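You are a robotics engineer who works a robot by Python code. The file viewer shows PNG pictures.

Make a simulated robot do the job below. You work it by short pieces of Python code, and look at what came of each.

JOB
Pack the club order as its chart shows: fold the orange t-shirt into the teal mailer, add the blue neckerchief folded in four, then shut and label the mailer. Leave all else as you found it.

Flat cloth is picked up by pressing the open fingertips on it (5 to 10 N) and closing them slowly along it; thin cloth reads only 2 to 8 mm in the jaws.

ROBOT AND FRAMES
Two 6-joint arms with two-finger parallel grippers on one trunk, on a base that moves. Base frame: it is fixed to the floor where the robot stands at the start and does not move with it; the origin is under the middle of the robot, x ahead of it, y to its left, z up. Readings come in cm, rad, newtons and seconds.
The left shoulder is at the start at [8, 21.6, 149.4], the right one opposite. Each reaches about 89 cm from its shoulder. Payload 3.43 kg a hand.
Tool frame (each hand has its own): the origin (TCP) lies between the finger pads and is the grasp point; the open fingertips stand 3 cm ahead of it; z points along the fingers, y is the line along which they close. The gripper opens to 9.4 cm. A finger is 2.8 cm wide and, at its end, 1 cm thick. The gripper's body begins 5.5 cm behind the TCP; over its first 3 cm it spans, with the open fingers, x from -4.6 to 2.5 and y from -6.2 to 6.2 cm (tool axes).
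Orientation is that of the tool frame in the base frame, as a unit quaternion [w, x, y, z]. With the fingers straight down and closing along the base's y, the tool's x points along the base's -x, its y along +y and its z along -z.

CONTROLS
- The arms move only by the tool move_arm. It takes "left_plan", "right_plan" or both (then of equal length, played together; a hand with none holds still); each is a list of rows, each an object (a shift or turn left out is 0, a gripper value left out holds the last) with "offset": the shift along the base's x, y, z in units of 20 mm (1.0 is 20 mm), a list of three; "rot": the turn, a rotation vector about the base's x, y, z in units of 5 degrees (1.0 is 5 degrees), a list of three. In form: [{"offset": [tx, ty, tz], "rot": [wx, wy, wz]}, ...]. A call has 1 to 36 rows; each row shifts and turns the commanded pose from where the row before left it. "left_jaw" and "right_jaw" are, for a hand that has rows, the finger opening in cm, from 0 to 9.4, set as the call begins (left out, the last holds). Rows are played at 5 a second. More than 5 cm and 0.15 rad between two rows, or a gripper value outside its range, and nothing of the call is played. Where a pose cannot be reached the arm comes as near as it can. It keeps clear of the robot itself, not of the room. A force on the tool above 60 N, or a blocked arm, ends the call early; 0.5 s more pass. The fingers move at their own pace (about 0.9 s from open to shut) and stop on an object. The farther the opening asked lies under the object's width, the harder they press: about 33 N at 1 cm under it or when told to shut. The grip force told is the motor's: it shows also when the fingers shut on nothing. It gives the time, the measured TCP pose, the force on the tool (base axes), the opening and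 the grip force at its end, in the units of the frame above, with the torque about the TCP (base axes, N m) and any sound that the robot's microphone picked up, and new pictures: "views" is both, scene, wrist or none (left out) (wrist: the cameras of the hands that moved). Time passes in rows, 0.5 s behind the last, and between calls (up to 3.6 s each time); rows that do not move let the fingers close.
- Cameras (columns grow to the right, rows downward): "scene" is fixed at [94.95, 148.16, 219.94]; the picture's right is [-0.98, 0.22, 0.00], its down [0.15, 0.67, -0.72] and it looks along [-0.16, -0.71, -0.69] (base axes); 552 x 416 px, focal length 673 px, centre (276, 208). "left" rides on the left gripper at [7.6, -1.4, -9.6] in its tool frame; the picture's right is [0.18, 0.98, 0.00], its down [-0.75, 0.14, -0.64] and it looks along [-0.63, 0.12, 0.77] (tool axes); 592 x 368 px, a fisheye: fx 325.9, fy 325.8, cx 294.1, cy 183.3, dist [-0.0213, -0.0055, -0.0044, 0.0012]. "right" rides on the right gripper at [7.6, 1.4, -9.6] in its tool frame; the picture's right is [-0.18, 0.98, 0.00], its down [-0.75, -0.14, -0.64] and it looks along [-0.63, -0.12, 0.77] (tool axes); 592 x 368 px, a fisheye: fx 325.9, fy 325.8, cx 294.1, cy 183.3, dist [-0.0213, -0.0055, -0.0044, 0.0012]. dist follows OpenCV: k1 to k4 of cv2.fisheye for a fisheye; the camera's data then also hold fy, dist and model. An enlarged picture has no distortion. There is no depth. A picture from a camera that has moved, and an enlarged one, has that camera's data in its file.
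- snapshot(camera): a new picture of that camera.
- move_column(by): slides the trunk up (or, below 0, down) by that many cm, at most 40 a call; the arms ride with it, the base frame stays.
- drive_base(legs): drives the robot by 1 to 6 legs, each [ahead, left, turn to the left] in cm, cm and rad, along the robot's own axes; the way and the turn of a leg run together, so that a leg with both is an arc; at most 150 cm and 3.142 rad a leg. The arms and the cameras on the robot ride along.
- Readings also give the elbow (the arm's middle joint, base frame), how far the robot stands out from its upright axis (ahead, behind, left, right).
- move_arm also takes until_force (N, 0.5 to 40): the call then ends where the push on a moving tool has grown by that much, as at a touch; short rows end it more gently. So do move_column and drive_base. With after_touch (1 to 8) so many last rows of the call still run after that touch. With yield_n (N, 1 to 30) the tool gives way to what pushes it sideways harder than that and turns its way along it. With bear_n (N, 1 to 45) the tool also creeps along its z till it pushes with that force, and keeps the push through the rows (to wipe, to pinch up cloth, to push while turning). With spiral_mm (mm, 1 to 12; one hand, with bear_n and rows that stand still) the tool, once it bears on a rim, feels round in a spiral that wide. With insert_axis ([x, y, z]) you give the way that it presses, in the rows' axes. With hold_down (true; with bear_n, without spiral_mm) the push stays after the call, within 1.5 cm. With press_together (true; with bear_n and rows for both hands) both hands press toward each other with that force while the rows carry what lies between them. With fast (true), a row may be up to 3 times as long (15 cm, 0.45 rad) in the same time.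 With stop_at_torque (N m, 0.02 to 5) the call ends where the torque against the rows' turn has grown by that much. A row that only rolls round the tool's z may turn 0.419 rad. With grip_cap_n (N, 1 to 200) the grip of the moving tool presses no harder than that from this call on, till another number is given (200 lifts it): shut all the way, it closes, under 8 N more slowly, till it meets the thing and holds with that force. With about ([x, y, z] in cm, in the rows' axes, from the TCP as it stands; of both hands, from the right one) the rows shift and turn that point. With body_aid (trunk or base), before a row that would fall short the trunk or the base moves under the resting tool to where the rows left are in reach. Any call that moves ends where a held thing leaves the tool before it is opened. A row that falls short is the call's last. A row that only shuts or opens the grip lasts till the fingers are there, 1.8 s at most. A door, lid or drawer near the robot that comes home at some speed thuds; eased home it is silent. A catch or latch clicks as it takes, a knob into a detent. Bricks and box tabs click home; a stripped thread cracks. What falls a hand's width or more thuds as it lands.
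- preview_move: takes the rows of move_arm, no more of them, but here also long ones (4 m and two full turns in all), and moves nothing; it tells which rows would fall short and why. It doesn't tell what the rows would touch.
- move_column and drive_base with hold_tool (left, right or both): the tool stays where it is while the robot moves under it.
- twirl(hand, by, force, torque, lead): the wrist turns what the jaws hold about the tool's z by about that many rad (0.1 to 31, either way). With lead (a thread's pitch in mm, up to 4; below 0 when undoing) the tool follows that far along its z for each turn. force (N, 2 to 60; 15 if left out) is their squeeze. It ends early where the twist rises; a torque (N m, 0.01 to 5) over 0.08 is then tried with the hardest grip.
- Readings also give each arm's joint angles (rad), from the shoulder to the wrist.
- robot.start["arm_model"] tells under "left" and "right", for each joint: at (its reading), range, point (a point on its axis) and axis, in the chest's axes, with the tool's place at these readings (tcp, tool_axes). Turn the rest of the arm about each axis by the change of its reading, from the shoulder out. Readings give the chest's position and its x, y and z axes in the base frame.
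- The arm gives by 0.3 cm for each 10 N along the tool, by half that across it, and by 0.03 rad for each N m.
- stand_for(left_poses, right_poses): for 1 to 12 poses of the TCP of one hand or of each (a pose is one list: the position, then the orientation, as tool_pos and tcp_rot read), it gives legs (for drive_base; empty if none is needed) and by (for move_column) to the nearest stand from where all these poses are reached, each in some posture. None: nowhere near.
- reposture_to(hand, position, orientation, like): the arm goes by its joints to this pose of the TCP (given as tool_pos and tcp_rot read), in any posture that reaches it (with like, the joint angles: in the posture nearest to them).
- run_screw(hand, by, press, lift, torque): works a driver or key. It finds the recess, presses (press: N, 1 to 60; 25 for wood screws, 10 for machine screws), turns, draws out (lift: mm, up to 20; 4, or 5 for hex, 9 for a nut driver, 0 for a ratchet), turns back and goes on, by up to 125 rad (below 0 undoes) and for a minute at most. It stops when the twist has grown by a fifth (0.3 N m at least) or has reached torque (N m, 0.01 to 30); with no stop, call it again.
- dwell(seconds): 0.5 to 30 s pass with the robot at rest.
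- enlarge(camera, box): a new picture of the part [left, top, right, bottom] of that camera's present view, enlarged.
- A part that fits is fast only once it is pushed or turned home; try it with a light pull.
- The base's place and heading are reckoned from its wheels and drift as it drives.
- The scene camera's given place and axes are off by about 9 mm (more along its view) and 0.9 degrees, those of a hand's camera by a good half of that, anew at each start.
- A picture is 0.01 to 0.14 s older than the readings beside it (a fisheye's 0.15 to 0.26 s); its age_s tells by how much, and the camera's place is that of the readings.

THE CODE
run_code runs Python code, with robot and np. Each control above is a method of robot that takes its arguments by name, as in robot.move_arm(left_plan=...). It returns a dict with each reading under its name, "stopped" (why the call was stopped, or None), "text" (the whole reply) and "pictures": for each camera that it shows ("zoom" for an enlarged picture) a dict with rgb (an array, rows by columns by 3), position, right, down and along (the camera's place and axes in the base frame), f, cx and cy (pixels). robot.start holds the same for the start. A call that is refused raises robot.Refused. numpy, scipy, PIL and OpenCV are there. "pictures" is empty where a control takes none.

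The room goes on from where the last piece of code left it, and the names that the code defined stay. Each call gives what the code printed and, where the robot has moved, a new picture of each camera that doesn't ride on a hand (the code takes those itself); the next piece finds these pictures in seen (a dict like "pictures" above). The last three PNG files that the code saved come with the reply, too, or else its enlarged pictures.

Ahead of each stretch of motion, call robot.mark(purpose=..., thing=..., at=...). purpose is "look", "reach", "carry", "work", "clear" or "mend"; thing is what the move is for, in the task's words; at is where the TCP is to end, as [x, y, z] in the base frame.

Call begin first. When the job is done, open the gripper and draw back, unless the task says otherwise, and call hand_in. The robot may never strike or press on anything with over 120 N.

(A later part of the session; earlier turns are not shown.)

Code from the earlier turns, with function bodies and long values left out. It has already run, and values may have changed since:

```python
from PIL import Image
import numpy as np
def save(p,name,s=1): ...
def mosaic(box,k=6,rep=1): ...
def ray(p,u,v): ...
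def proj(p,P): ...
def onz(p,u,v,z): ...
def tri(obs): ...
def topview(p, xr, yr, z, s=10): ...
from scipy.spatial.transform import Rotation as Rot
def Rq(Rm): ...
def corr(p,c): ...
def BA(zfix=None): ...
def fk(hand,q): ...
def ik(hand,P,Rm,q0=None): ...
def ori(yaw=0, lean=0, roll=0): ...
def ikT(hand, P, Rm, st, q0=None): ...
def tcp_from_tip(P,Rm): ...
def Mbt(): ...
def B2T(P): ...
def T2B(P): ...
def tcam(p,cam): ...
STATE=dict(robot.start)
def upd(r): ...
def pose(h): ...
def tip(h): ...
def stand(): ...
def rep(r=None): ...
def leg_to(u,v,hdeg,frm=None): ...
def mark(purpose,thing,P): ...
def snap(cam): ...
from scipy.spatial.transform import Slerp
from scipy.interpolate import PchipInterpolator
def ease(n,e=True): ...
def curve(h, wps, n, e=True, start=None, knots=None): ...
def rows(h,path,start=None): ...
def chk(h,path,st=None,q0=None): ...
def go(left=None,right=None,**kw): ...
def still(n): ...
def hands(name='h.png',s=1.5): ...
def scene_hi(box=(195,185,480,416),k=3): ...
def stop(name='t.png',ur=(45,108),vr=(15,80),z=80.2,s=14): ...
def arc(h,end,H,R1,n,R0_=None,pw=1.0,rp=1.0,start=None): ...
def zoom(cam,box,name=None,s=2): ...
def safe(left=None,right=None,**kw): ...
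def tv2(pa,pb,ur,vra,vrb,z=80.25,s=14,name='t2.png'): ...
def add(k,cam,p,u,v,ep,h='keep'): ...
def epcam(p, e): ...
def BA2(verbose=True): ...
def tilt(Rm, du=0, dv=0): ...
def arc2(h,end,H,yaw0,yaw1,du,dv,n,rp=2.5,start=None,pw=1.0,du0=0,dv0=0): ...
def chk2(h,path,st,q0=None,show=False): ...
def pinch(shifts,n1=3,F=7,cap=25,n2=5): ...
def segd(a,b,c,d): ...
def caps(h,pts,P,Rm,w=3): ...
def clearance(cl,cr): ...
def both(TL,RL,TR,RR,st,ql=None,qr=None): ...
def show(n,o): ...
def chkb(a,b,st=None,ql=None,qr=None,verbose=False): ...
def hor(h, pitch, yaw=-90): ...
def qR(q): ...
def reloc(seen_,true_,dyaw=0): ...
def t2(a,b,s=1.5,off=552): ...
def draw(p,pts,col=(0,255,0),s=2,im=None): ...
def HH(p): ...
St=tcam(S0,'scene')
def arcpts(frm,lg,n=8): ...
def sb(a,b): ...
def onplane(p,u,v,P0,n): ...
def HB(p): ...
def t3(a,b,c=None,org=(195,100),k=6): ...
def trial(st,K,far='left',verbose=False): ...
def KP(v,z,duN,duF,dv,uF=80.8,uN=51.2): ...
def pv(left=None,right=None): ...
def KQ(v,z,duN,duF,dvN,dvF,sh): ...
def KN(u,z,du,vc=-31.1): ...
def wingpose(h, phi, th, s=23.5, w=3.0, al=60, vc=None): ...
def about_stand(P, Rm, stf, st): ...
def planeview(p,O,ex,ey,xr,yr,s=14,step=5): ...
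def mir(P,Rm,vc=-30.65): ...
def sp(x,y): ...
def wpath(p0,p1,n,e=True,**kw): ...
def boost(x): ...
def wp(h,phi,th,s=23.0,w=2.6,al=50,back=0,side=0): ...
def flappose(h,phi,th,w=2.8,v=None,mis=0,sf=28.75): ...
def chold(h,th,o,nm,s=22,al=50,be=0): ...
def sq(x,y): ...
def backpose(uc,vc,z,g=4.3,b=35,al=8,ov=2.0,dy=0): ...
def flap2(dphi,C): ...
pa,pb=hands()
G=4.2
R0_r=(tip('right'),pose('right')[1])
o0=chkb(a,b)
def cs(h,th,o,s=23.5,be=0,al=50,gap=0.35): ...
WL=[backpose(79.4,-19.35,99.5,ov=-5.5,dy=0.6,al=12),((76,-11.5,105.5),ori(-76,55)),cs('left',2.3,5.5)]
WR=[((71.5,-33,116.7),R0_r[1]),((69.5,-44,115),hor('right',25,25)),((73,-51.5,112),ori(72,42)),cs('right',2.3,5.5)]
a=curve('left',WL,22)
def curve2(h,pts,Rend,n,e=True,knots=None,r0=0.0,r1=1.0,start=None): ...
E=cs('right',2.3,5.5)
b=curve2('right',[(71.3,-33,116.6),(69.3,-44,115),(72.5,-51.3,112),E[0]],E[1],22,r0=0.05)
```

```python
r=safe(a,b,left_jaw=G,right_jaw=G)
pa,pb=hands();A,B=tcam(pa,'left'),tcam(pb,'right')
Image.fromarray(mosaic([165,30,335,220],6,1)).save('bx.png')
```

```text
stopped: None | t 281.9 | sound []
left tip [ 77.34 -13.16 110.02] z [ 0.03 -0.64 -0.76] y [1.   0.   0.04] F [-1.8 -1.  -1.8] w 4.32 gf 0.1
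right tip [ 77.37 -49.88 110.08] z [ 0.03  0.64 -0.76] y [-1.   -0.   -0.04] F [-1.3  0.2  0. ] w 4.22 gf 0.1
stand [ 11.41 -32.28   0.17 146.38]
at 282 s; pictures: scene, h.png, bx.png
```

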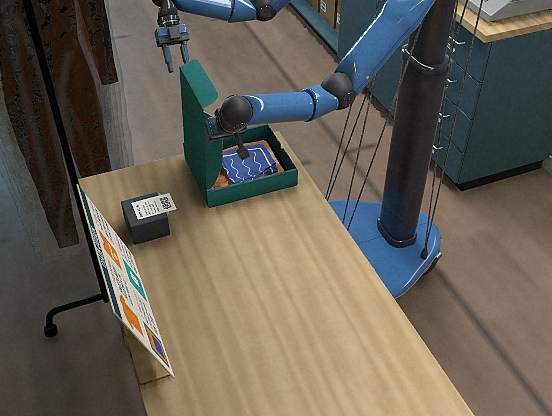

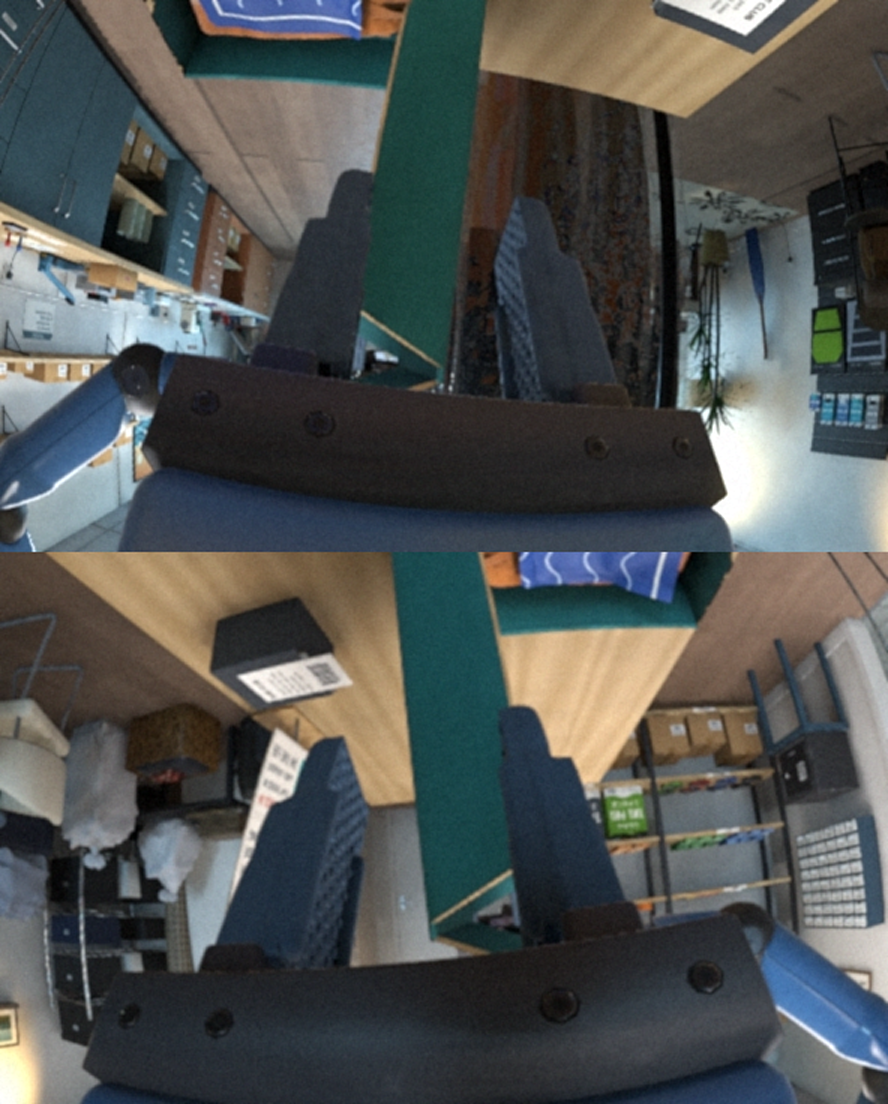

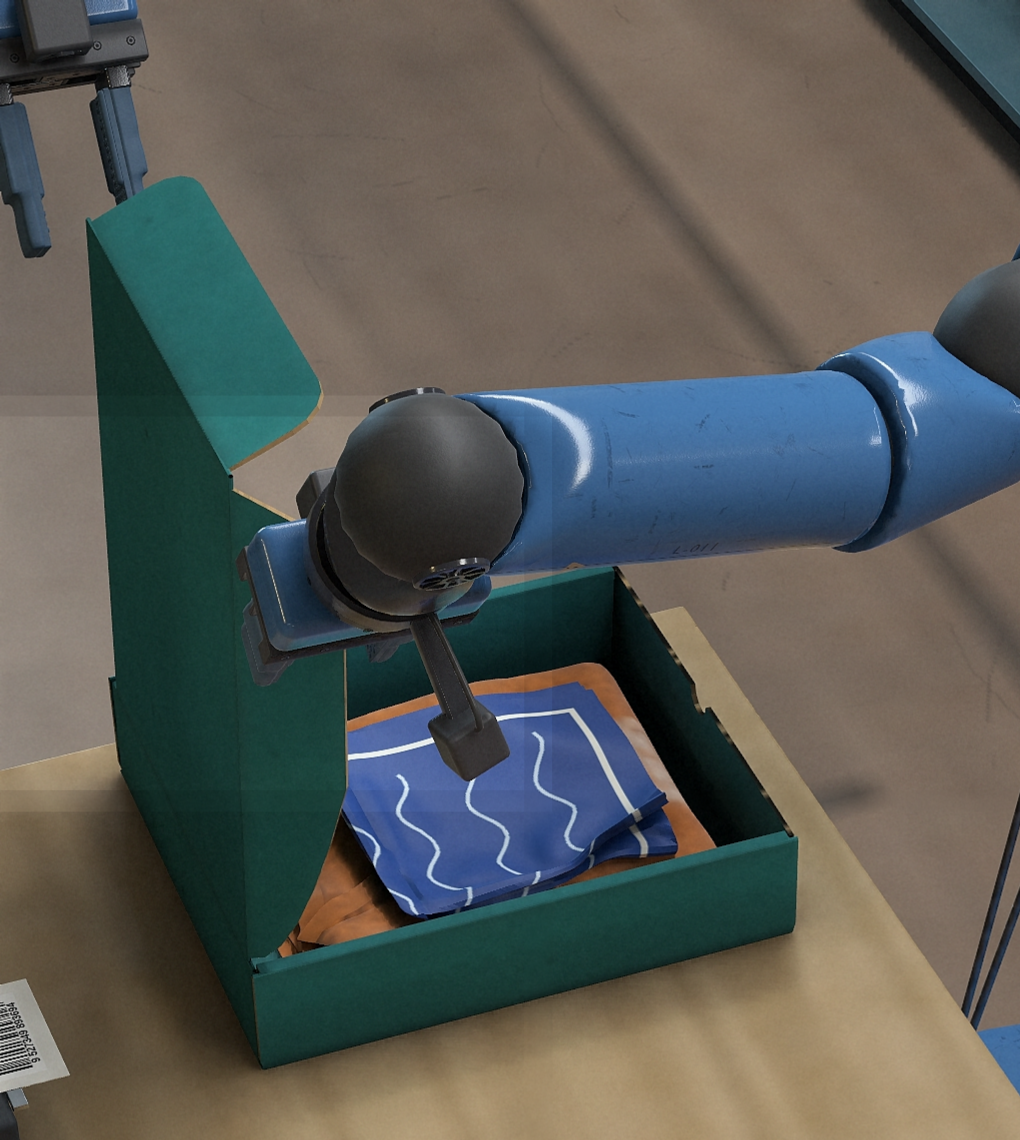

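```python
ny=np.array([0,1.,0])
for p in((362,312),(378,150),(390,80)):print('L edge',onplane(A,p[0]/1.5,p[1]/1.5,np.array([0,-16.0,0]),ny).round(2))
for p in((441,365),(465,200),(481,80)):print('L crease back',onplane(A,p[0]/1.5,p[1]/1.5,np.array([0,-19.5,0]),ny).round(2))
for p in((503,680),(487,580)):print('R edge',onplane(B,p[0]/1.5,(p[1]-552)/1.5,np.array([0,-46.7,0]),ny).round(2))
for p in((431,922),(417,800),(398,620)):print('R crease back',onplane(B,p[0]/1.5,(p[1]-552)/1.5,np.array([0,-43.4,0]),ny).round(2))
print(tri([(St,*sq(342,546)),(A,362/1.5,312/1.5)]))
```

```text
L edge [ 75.   -16.   112.95]
L edge [ 74.89 -16.   106.58]
L edge [ 74.97 -16.   103.24]
L crease back [ 78.58 -19.5  114.67]
L crease back [ 79.1  -19.5  107.03]
L crease back [ 79.52 -19.5  100.27]
R edge [ 74.81 -46.7  106.11]
R edge [ 74.83 -46.7  101.25]
R crease back [ 78.66 -43.4  114.64]
R crease back [ 78.88 -43.4  109.53]
R crease back [ 79.28 -43.4  100.37]
(array([ 74.96, -15.52, 113.01]), array([0.05, 0.05]))
at 282 s; pictures: none, as the robot has not moved
```

```python
def cpath(keys,n,e=True,knots=None):
    K_=np.array(keys,float);s=np.linspace(0,1,len(keys)) if knots is None else np.r_[0,knots]
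    P=PchipInterpolator(s,K_)(np.clip(ease(n,e),0,1))
    return [cs('left',*p) for p in P],[cs('right',*p) for p in P]
# th,o,s,be,al,gap
a,b=cpath([(2.3,5.5,23.5,0,50,0.35),(2.3,3.6,23.5,0,50,0.7),(2.3,2,23.5,2,50,0.5),(2.3,-0.55,23.5,12,50,0.15)],12,knots=[0.25,0.5,1])
chkb(a,b)
mark('work','wings of the teal mailer',(77.7,-17.7,112.3))
r=safe(a,b)
pa,pb=hands();A,B=tcam(pa,'left'),tcam(pb,'right')
Image.fromarray(mosaic([165,30,335,220],6,1)).save('bx.png')
```

```text
errL 0.00 errR 0.00 mL 0.09 mR 0.10 clear 20.1 fing fing elbz 122
stopped: None | t 284.6 | sound []
left tip [ 77.32 -19.12 110.05] z [-0.11 -0.62 -0.78] y [ 0.98 -0.22  0.03] F [-0.6 11.9 -1. ] w 4.35 gf 1.4
right tip [ 77.36 -43.76 109.98] z [-0.11  0.62 -0.77] y [-0.98 -0.22 -0.04] F [ -1.4 -12.4  -0.2] w 4.27 gf 1.3
stand [ 11.41 -32.28   0.17 146.38]
at 285 s; pictures: scene, h.png, bx.png
```

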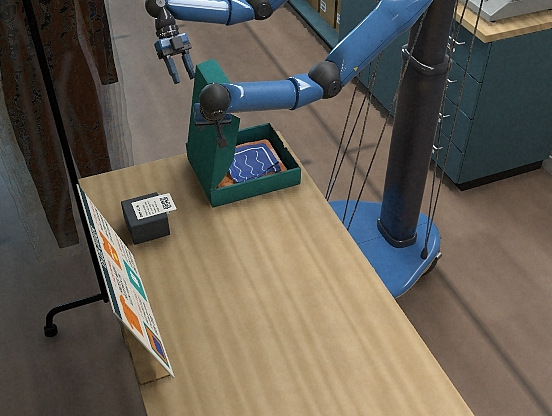

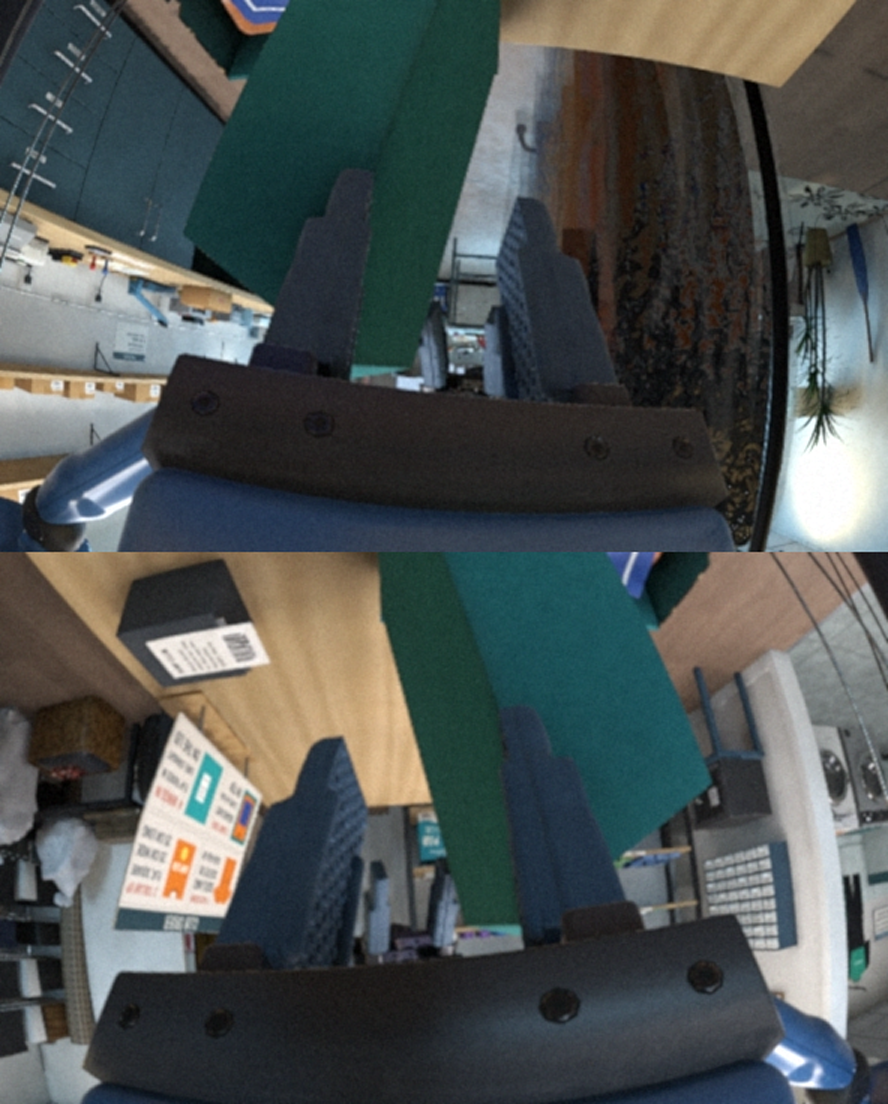

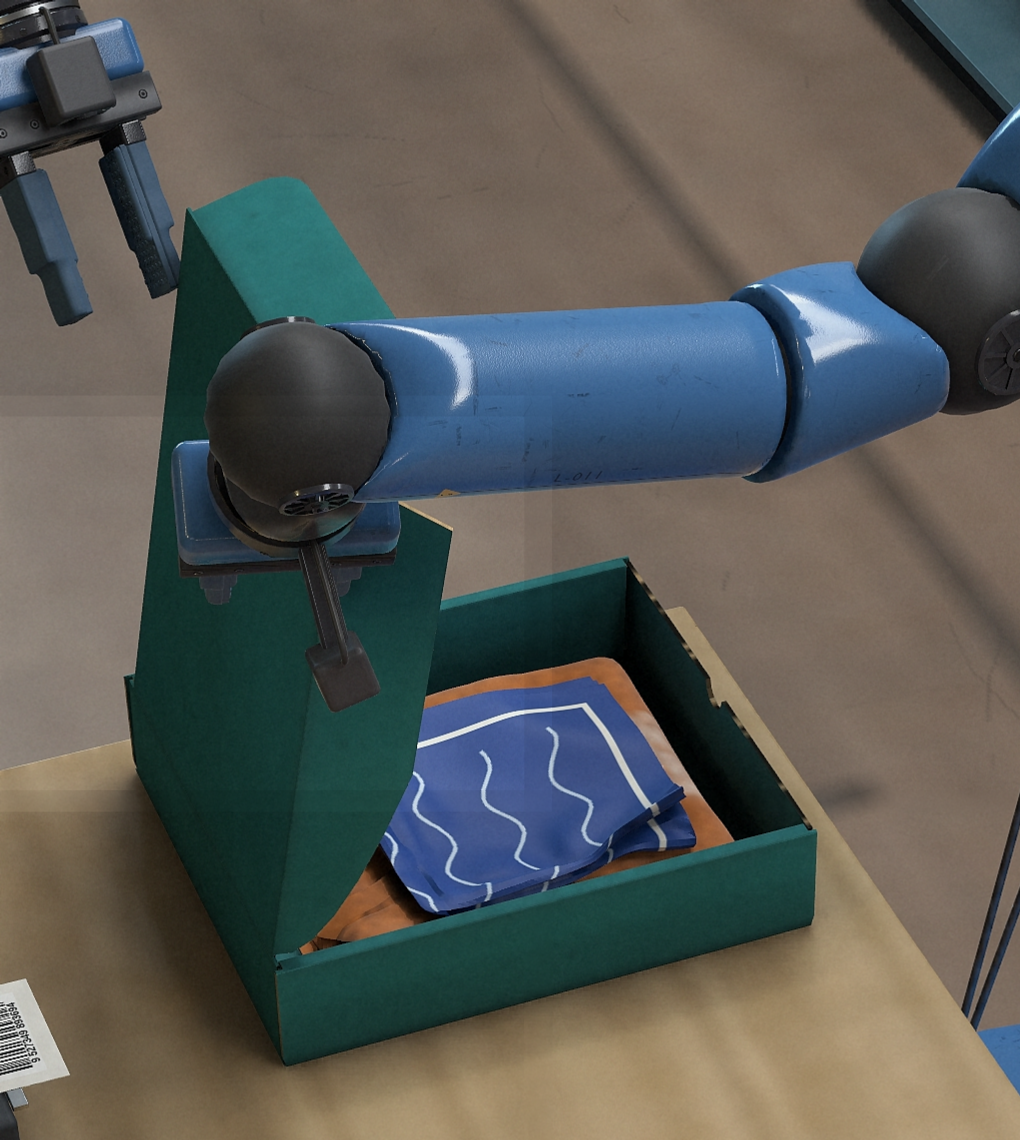

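```python
for nm,p1,z in(('LB bot',(287,1064),80),('LF bot',(812,923),80),('RF top',(627,558),86.6),('RB bot',(137,770),80),('LB top',(277,968),86.6)):
    print(nm,onz(St,*sq(*p1),z).round(2))
print('R crease top',onz(St,*sq(189,209),114.9))
UH=78.8;VC=-31.5
def wq(h,phi,th,back=0,al=65,s=24.0,w=4.1): return wp(h,phi,th,s=s,w=w,al=al,back=back)
ql=STATE['left_joint angles'];qr=STATE['right_joint angles']
for ph,th,bk in((50,5,5),(50,5,0),(75,6,0),(100,10,0),(100,30,0),(100,50,0),(100,62,0),(98,70,0),(95,70,8)):
    o=both(*wq('left',ph,th,bk),*wq('right',ph,th,bk),stand(),ql,qr);ql,qr=o['ql'],o['qr'];show((ph,th,bk),o)
    T,Rm=wq('left',ph,th,bk);print('    tip',T.round(1),'cam',(T+Rm@np.array([7.6,-1.4,-12.6])).round(1))
```

```text
LB bot [ 78.79 -18.44  80.  ]
LF bot [ 49.52 -18.54  80.  ]
RF top [ 49.81 -44.38  86.6 ]
RB bot [ 79.03 -44.5   80.  ]
LB top [ 78.89 -18.38  86.6 ]
R crease top [ 73.5251861  -43.13381172 114.9       ]
(50, 5, 5) L e0.0 m0.07 [ 0.03  0.42  1.96  0.31 -1.94 -0.57] R e0.0 m0.07 [ 0.    0.42  1.96  0.3  -1.93 -0.54] clear 26.2 body body
    tip [ 71.6 -15.6 114.6] cam [ 60.6  -8.8 121.9]
(50, 5, 0) L e0.0 m0.22 [ 0.    0.4   1.83  0.28 -1.79 -0.59] R e0.0 m0.23 [-0.03  0.39  1.83  0.27 -1.78 -0.56] clear 23.5 body body
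    tip [ 73.6 -16.9 110.2] cam [ 62.6 -10.1 117.5]
(75, 6, 0) L e0.0 m0.29 [-0.13  0.31  1.94  0.05 -1.72 -0.12] R e0.0 m0.29 [-0.16  0.31  1.94  0.03 -1.72 -0.09] clear 15.2 body body
    tip [ 72.4 -18.5 110.1] cam [ 59.4 -16.7 116.9]
(100, 10, 0) L e0.0 m0.34 [-0.29  0.24  1.99 -0.24 -1.67  0.38] R e0.0 m0.34 [-0.32  0.25  1.98 -0.25 -1.67  0.41] clear 7.3 body body
    tip [ 70.7 -20.3 109.5] cam [ 57.6 -23.8 115.6]
(100, 30, 0) L e0.0 m0.40 [-0.43 -0.2   2.16 -0.46 -1.12  0.64] R e0.0 m0.42 [-0.47 -0.18  2.15 -0.5  -1.14  0.68] clear 7.3 body body
    tip [ 63.3 -20.3 105.4] cam [ 49.  -23.8 106.6]
(100, 50, 0) L e0.0 m0.66 [-0.62 -0.43  1.9  -1.27 -0.7   1.54] R e0.0 m0.68 [-0.68 -0.41  1.89 -1.28 -0.76  1.56] clear 7.3 body body
    tip [ 57.8 -20.3  98.9] cam [ 44.  -23.8  95.2]
(100, 62, 0) L e0.0 m0.76 [-0.72 -0.4   1.56 -1.87 -0.84  2.22] R e0.0 m0.78 [-0.78 -0.37  1.55 -1.83 -0.89  2.19] clear 7.3 body body
    tip [ 55.7 -20.3  94.3] cam [ 42.9 -23.8  87.8]
(98, 70, 0) L e0.0 m0.46 [-0.73 -0.3   1.24 -2.17 -1.02  2.54] R e0.0 m0.50 [-0.79 -0.28  1.23 -2.11 -1.07  2.5 ] clear 7.9 body body
    tip [ 54.9 -20.1  91. ] cam [ 43.1 -23.2  82.6]
(95, 70, 8) L e0.0 m0.60 [-1.19 -0.4   1.27 -1.86 -1.37  2.4 ] R e0.0 m0.60 [-1.24 -0.37  1.25 -1.82 -1.4   2.37] clear 8.2 body body
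    tip [ 46.9 -20.2  90.3] cam [ 35.1 -22.7  81.8]
at 285 s; pictures: none, as the robot has not moved
```

```python
n=17
def toPre(h):
    sg=1 if h=='left' else -1;P=tip(h);E=wq(h,50,5,5.3)
    return curve2(h,[P+[0,sg*3.2,0.3],P+[-0.8,sg*6.2,2.5],P+[-3.8,sg*5.5,4.8],E[0]],E[1],n,r0=0.25)
a=toPre('left');b=toPre('right');chkb(a,b);chk('left',a)
mark('mend','wings of the teal mailer',(72.4,-16,113))
r=safe(a,b)
pa,pb=hands();A,B=tcam(pa,'left'),tcam(pb,'right')
Image.fromarray(mosaic([165,30,335,220],6,1)).save('bx.png')
```

```text
errL 0.00 errR 0.00 mL 0.04 mR 0.06 clear 21.7 fing fing elbz 115
left n 17 maxerr 0.00 minmargin 0.04 min elbow z 115 maxstep 1.4 cm 0.116 rad
stopped: None | t 289.1 | sound []
left tip [ 71.41 -15.85 114.8 ] z [ 0.42 -0.27 -0.87] y [0.64 0.77 0.07] F [-0.2  0.3 -1. ] w 4.32 gf 0.1
right tip [ 71.38 -47.19 114.88] z [ 0.41  0.27 -0.87] y [-0.63  0.77 -0.06] F [-2.3  0.6 -0.8] w 4.22 gf 0.0
stand [ 11.4  -32.28   0.17 146.38]
at 289 s; pictures: scene, h.png, bx.png
```

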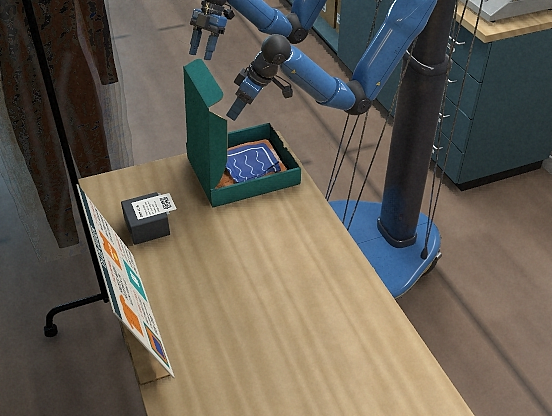

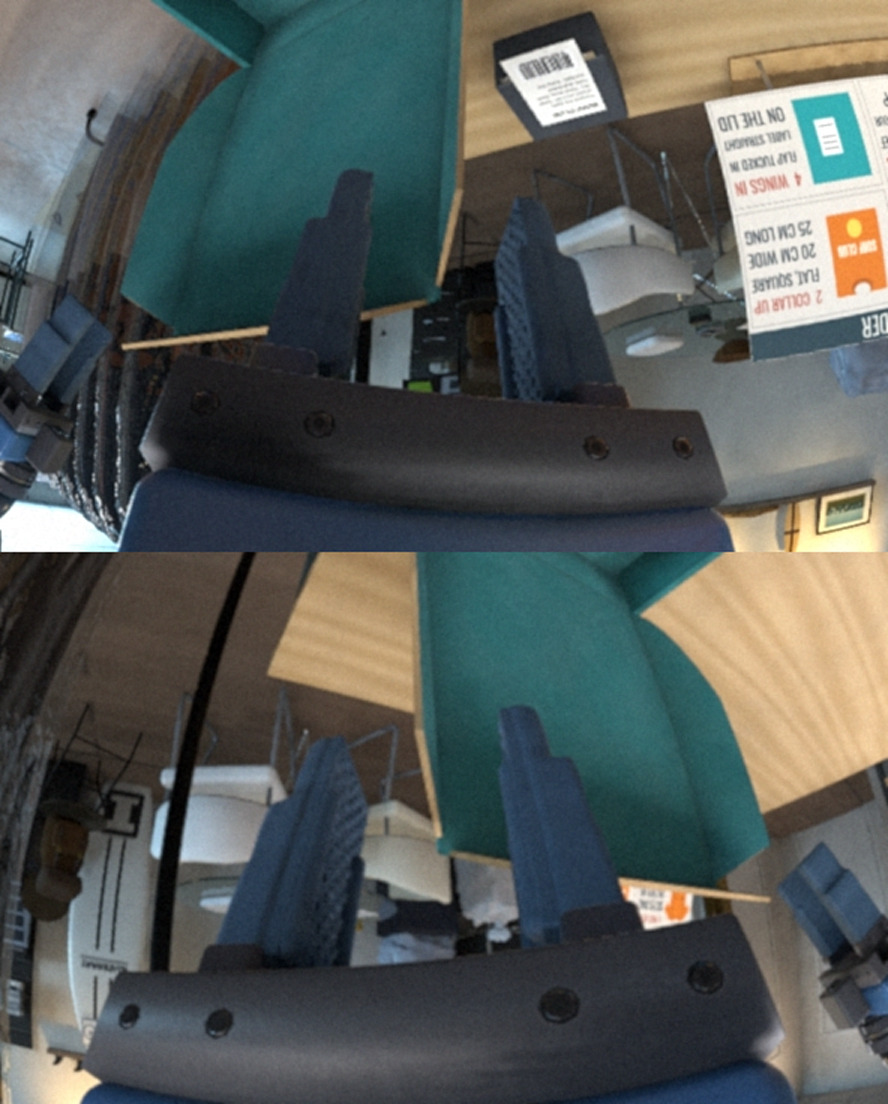

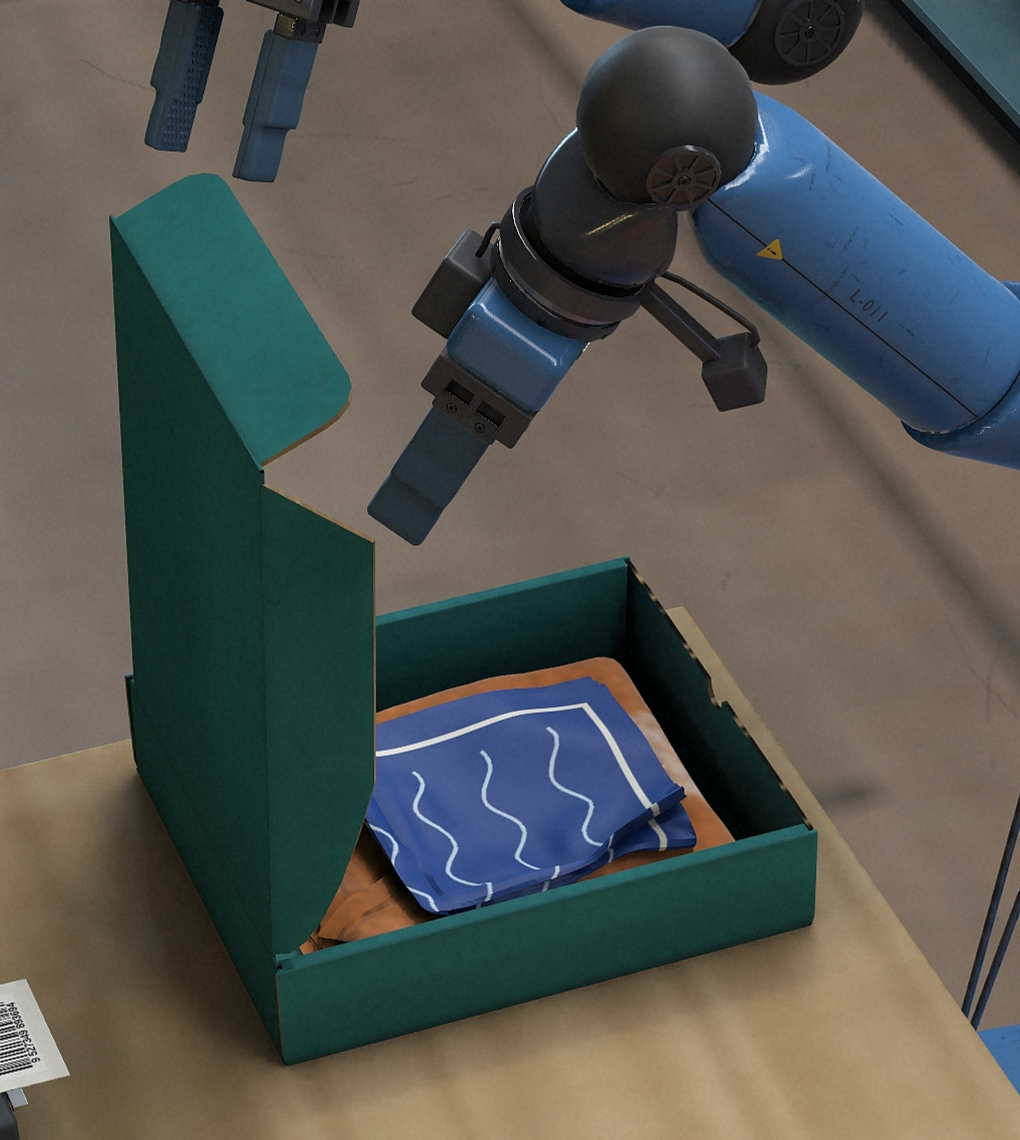

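```python
f=lambda x,y:(x/1.5,y/1.5);g=lambda x,y:(x/1.5,(y-552)/1.5)
print('L wing corner',tri([(St,*sq(374,542)),(A,*f(461,190)),(B,*g(767,845))]))
print('R wing corner',tri([(A,*f(122,292)),(B,*g(419,729))]))
print('L root',tri([(St,*sq(265,484)),(A,*f(441,287))]))
print('R root',tri([(A,*f(168,324)),(B,*g(438,838))]))
print('crease tops',onz(St,*sq(260,470),115.3),onz(St,*sq(110,217),115.3))
print('flap edge L cam',[onplane(A,*f(*p),np.array([0,v,0.]),ny).round(2) for p,v in(((124,347),-40.6),)],onplane(B,*g(768,899),np.array([0,-22.4,0.]),ny).round(2))
```

```text
L wing corner (array([ 73.48, -16.21, 112.48]), array([0.29, 0.03, 0.29]))
R wing corner (array([ 73.31, -46.47, 112.46]), array([0.02, 0.02]))
L root (array([ 77.27, -19.24, 114.71]), array([0.05, 0.05]))
R root (array([ 76.93, -43.67, 114.61]), array([0.23, 0.23]))
crease tops [ 77.38291617 -19.45307972 115.3       ] [ 77.53543331 -43.20897916 115.3       ]
flap edge L cam [array([ 72.07, -40.6 , 117.51])] [ 72.27 -22.4  117.41]
at 289 s; pictures: none, as the robot has not moved
```

```python
UH=78.85;VC=-31.42
def wq(h,phi,th,back=0,al=62,s=24.0,w=4.1): return wp(h,phi,th,s=s,w=w,al=al,back=back)
a=curve('left',[wq('left',52.5,2.9,3),wq('left',52.5,2.9)],6);b=curve('right',[wq('right',52.5,2.9,3),wq('right',52.5,2.9)],6)
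r=safe(a,b,left_jaw=2.0,right_jaw=2.0)
r=upd(robot.move_arm(left_plan=still(3),right_plan=still(3),left_jaw=0,right_jaw=0,grip_cap_n=25));rep(r)
pa,pb=hands();A,B=tcam(pa,'left'),tcam(pb,'right')
Image.fromarray(mosaic([165,30,335,220],6,1)).save('bx.png')
```

```text
stopped: None | t 290.8 | sound []
left tip [ 74.45 -16.98 110.34] z [ 0.41 -0.29 -0.87] y [0.61 0.79 0.03] F [-1.  -0.4  0. ] w 2.02 gf 0.0
right tip [ 74.46 -45.83 110.33] z [ 0.41  0.28 -0.87] y [-0.61  0.79 -0.03] F [-1.7 -0.  -0.7] w 2.03 gf 0.0
stand [ 11.41 -32.28   0.17 146.38]
stopped: None | t 292.5 | sound []
left tip [ 74.47 -16.98 110.37] z [ 0.41 -0.28 -0.87] y [0.61 0.79 0.03] F [-1.2 -0.3 -1.1] w 0.22 gf 33.2
right tip [ 74.47 -45.85 110.36] z [ 0.41  0.29 -0.87] y [-0.61  0.79 -0.03] F [-2.  -0.6  0.5] w 0.22 gf 32.5
stand [ 11.4  -32.28   0.17 146.38]
at 293 s; pictures: scene, h.png, bx.png
```

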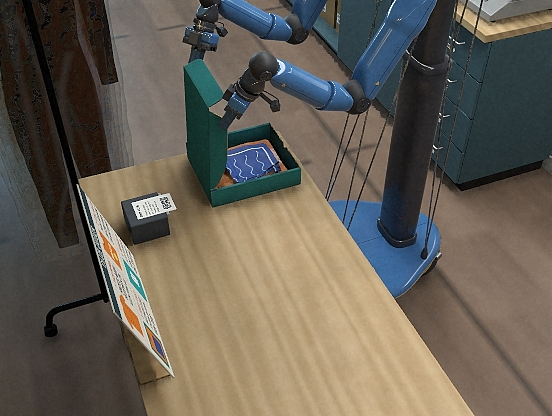

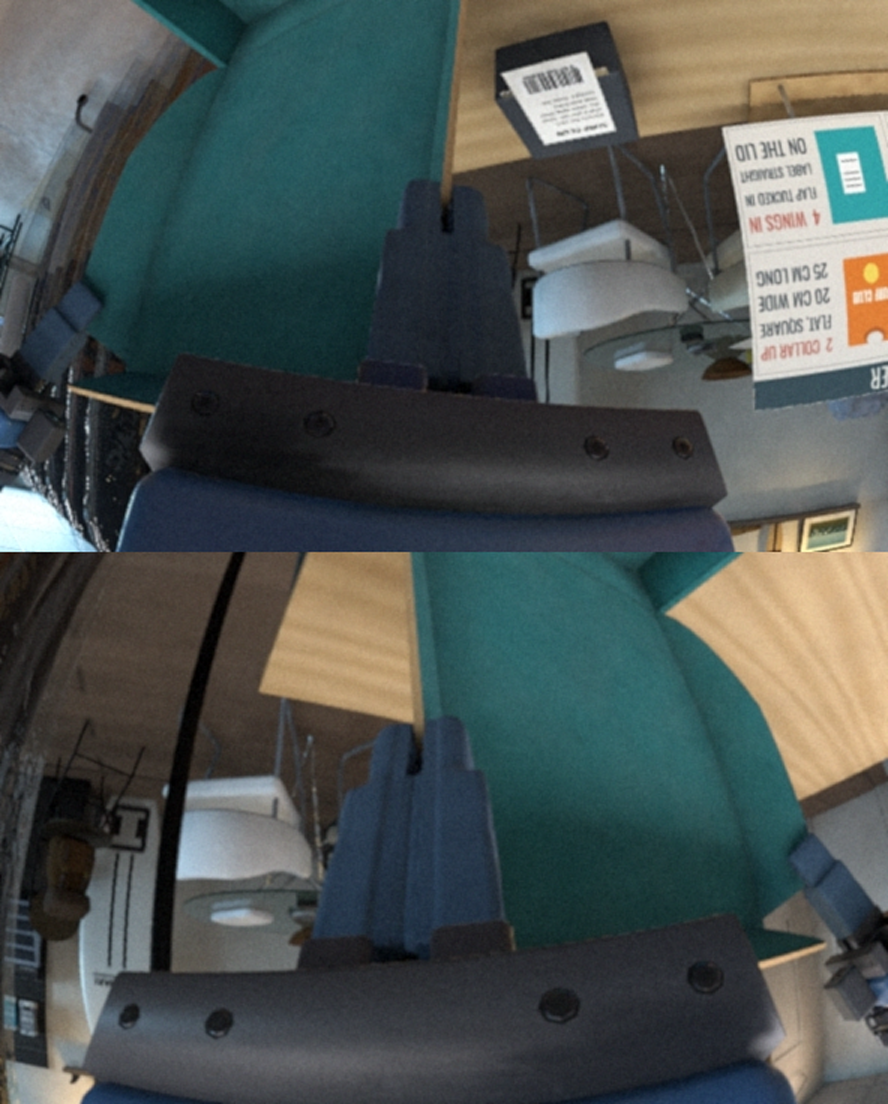

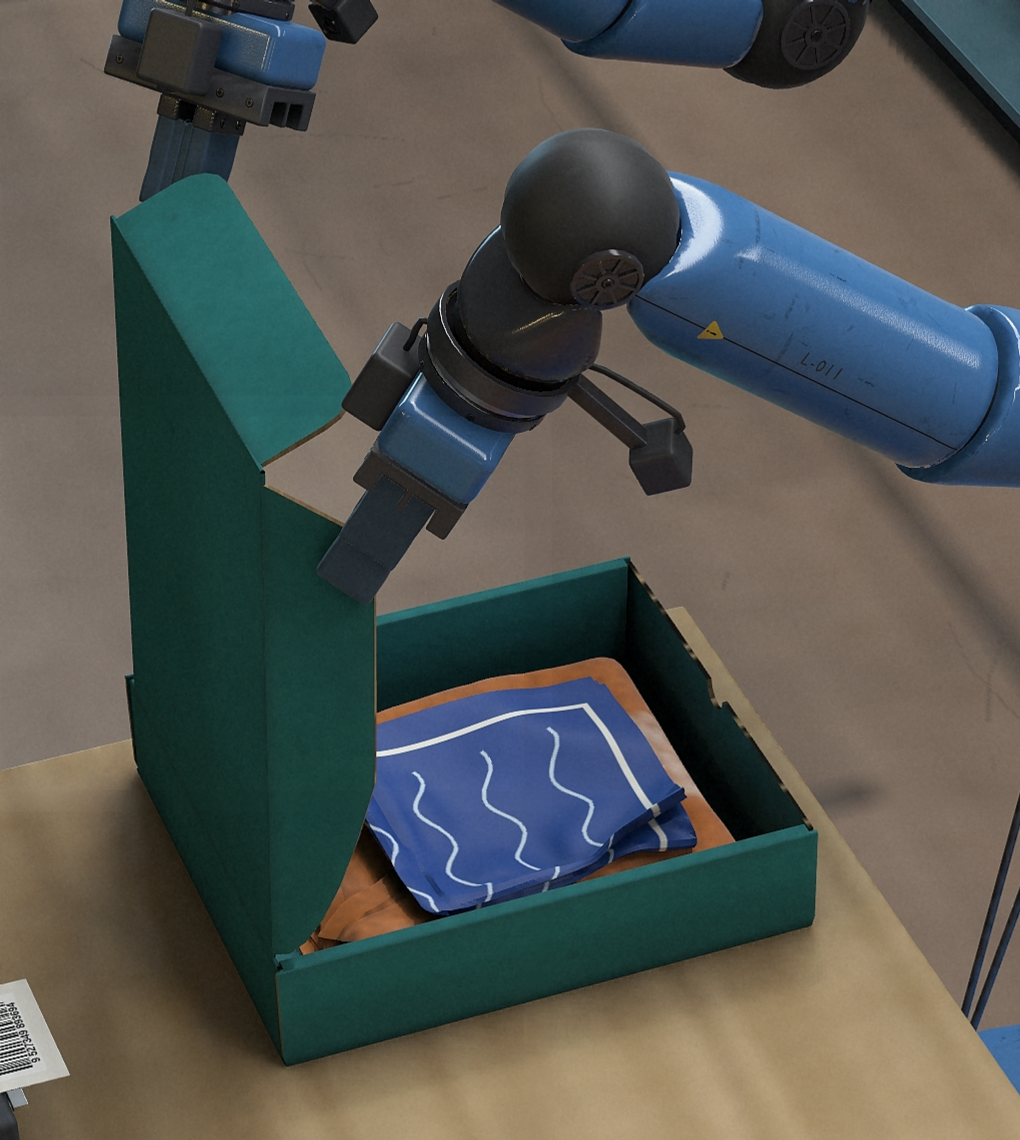

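```python
def qpath(keys,n,knots=None,e=True):
    global UH,VC
    K_=np.array(keys,float);s=np.linspace(0,1,len(keys)) if knots is None else np.r_[0,knots]
    P=PchipInterpolator(s,K_)(np.clip(ease(n,e),0,1));a=[];b=[]
    for ph,th,uh,vc in P:
        UH,VC=uh,vc;a.append(wq('left',ph,th));b.append(wq('right',ph,th))
    return a,b
a,b=qpath([(52.5,2.9,78.85,-31.42),(92,14,79.0,-31.25),(99,42,79.4,-30.8)],18,knots=[0.55,1])
chkb(a,b);chk('left',a)
mark('work','lid and wings of the teal mailer',(52.5,-19.5,92))
r=safe(a,b)
pa,pb=hands();A,B=tcam(pa,'left'),tcam(pb,'right')
Image.fromarray(mosaic([165,60,335,220],6,1)).save('bx.png')
```

```text
errL 0.00 errR 0.00 mL 0.26 mR 0.26 clear 7.4 body body elbz 110
left n 18 maxerr 0.00 minmargin 0.26 min elbow z 110 maxstep 1.9 cm 0.093 rad
stopped: None | t 296.7 | sound []
left tip [ 60.31 -19.47 101.71] z [ 0.93  0.07 -0.35] y [-0.12  0.99 -0.11] F [2.9 2.9 1. ] w 0.22 gf 32.9
right tip [ 60.31 -42.09 101.74] z [ 0.94 -0.07 -0.35] y [0.11 0.99 0.1 ] F [-1.5 -0.9 -1.1] w 0.22 gf 32.8
stand [ 11.41 -32.28   0.17 146.38]
at 297 s; pictures: scene, h.png, bx.png
```

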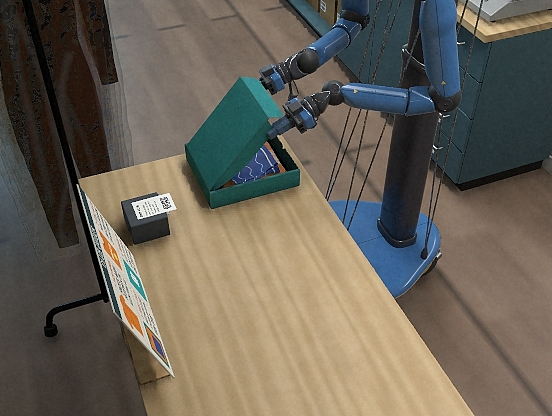

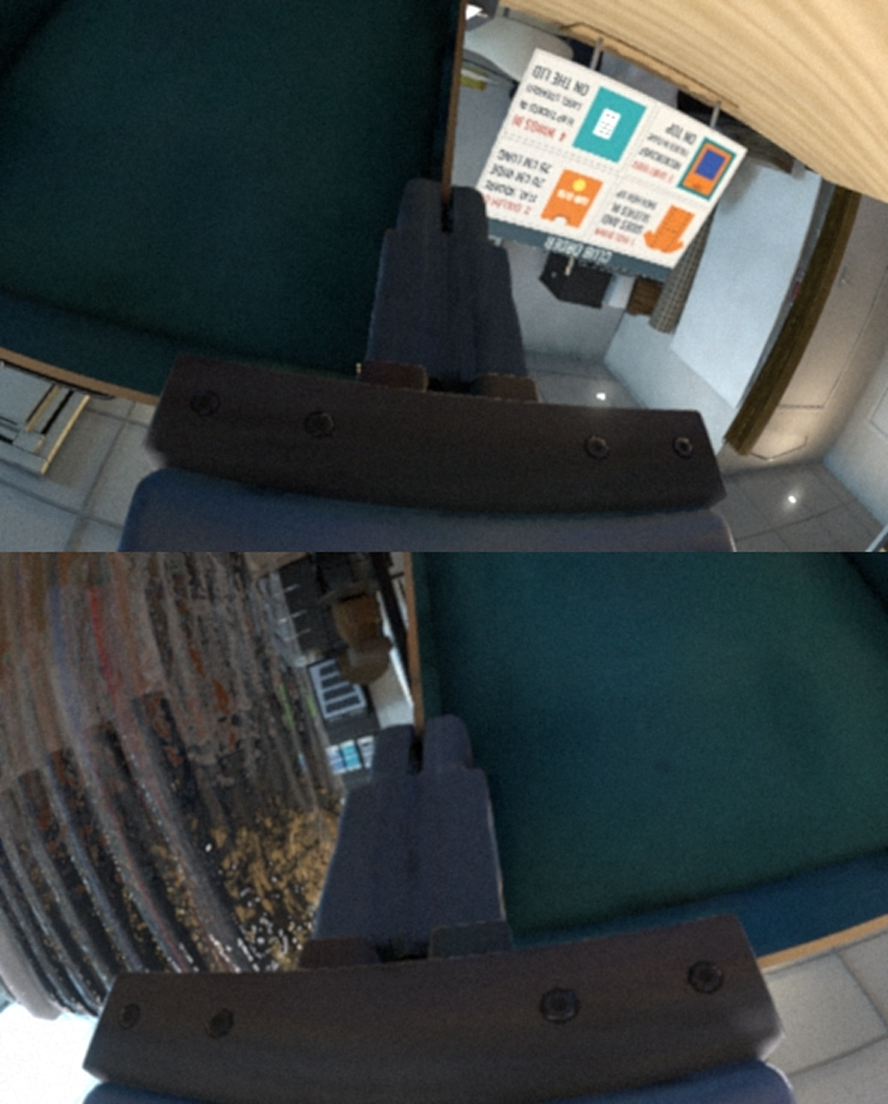

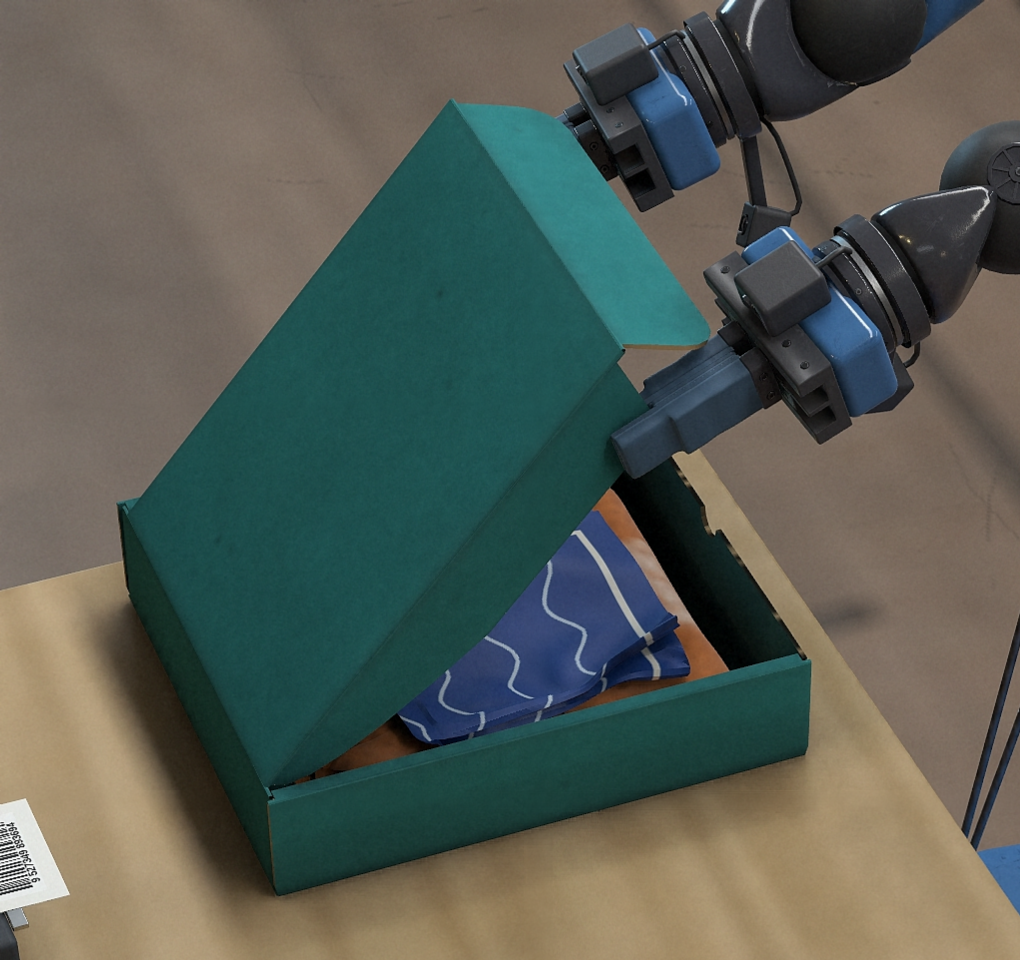

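```python
a,b=qpath([(99,42,79.4,-30.8),(98,67,79.45,-30.75)],11)
chkb(a,b)
r=safe(a,b)
pa,pb=hands();A,B=tcam(pa,'left'),tcam(pb,'right')
Image.fromarray(mosaic([175,90,335,220],6,1)).save('bx.png')
```

```text
errL 0.00 errR 0.00 mL 0.48 mR 0.56 clear 7.4 body body elbz 111
stopped: None | t 299.3 | sound []
left tip [ 55.78 -19.37  92.27] z [0.99 0.07 0.09] y [-0.06  0.99 -0.13] F [2.3 4.6 1.3] w 0.22 gf 33.3
right tip [ 55.77 -42.11  92.26] z [ 0.99 -0.06  0.09] y [0.05 0.99 0.13] F [-3.1 -4.2  0.5] w 0.22 gf 33.1
stand [ 11.41 -32.28   0.17 146.38]
at 300 s; pictures: scene, h.png, bx.png
```

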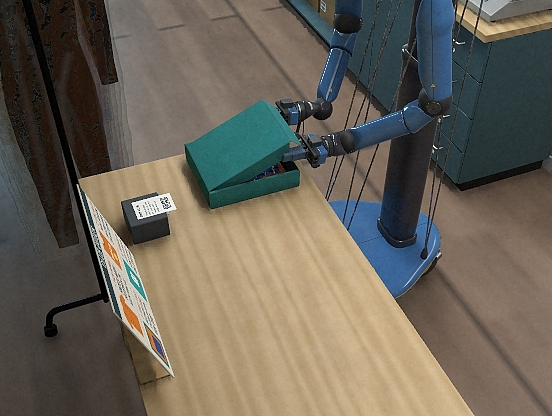

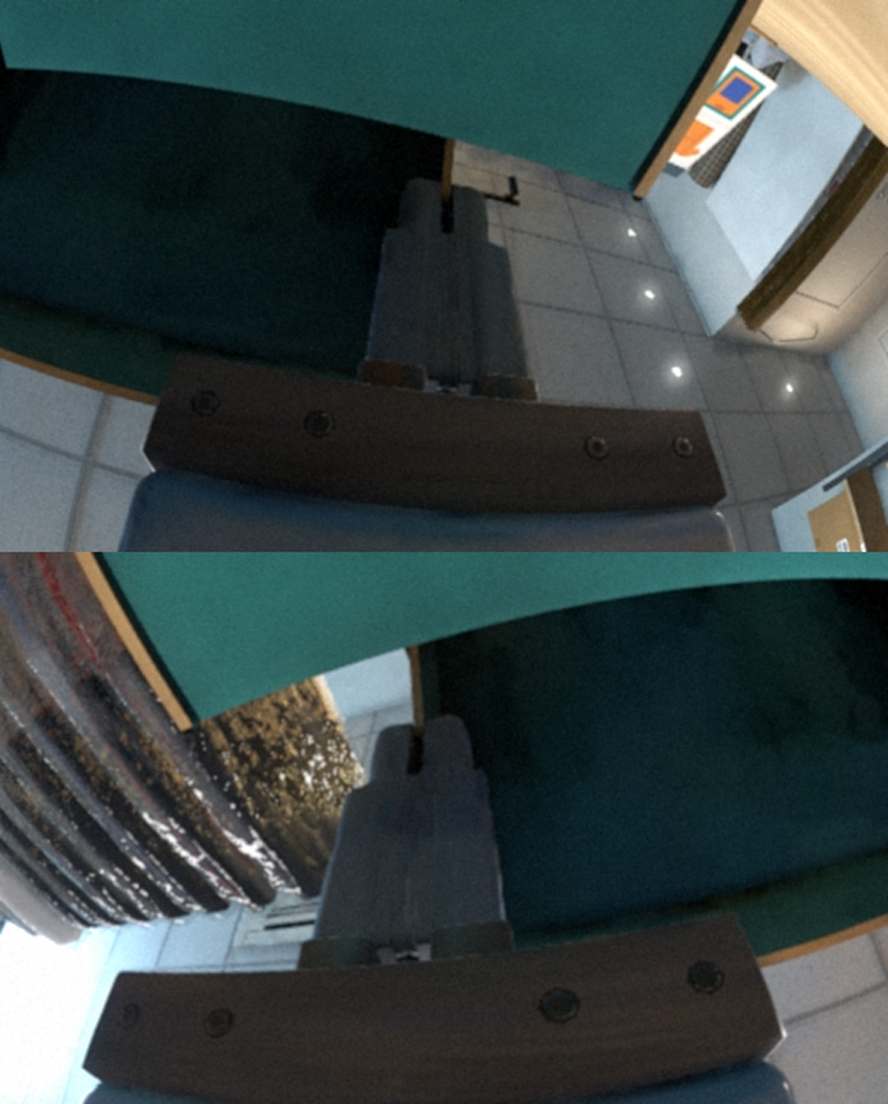

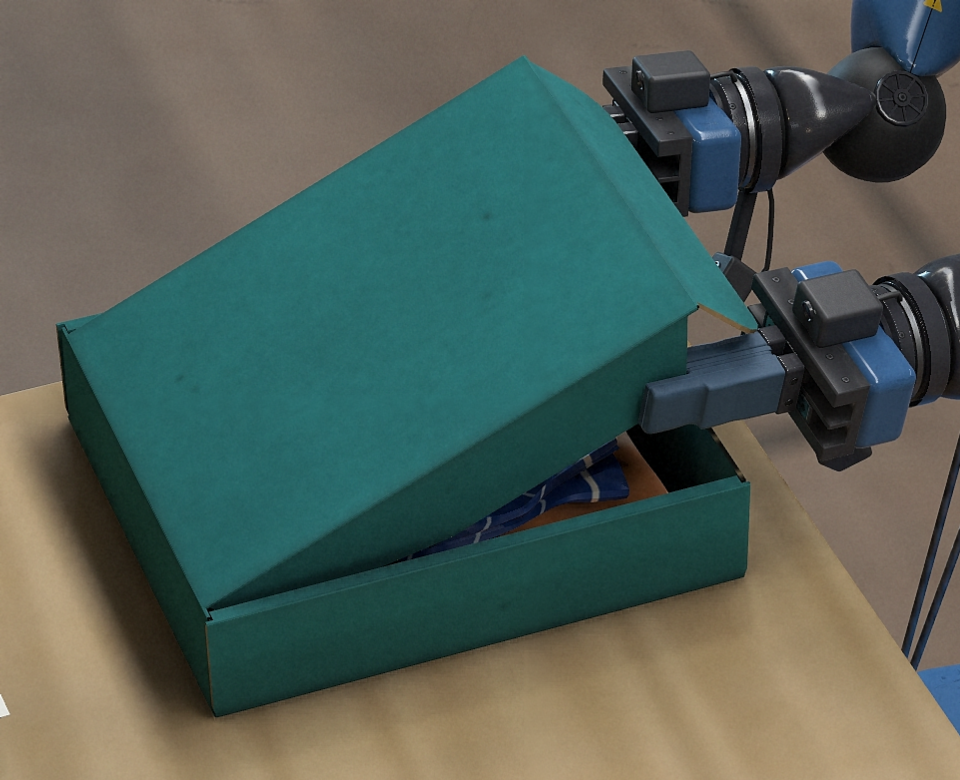

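```python
T,Rm=tip('right'),pose('right')[1]
b=curve('right',[(T-0.3*Rm[:,2]+[0,-0.4,0],Rm)],3)
r=safe(None,b,right_jaw=3.6,grip_cap_n=200)
pa,pb=hands();A,B=tcam(pa,'left'),tcam(pb,'right')
Image.fromarray(mosaic([175,90,335,220],6,1)).save('bx.png')
```

```text
stopped: None | t 300.6 | sound []
left tip [ 55.73 -19.46  92.26] z [0.99 0.06 0.09] y [-0.05  0.99 -0.13] F [ 1.4  2.2 -0.1] w 0.22 gf 33.3
right tip [ 55.47 -42.53  92.23] z [ 0.99 -0.06  0.08] y [0.05 0.99 0.13] F [-1.8 -1.2 -0.9] w 3.62 gf 0.2
stand [ 11.4  -32.28   0.17 146.38]
at 301 s; pictures: scene, h.png, bx.png
```

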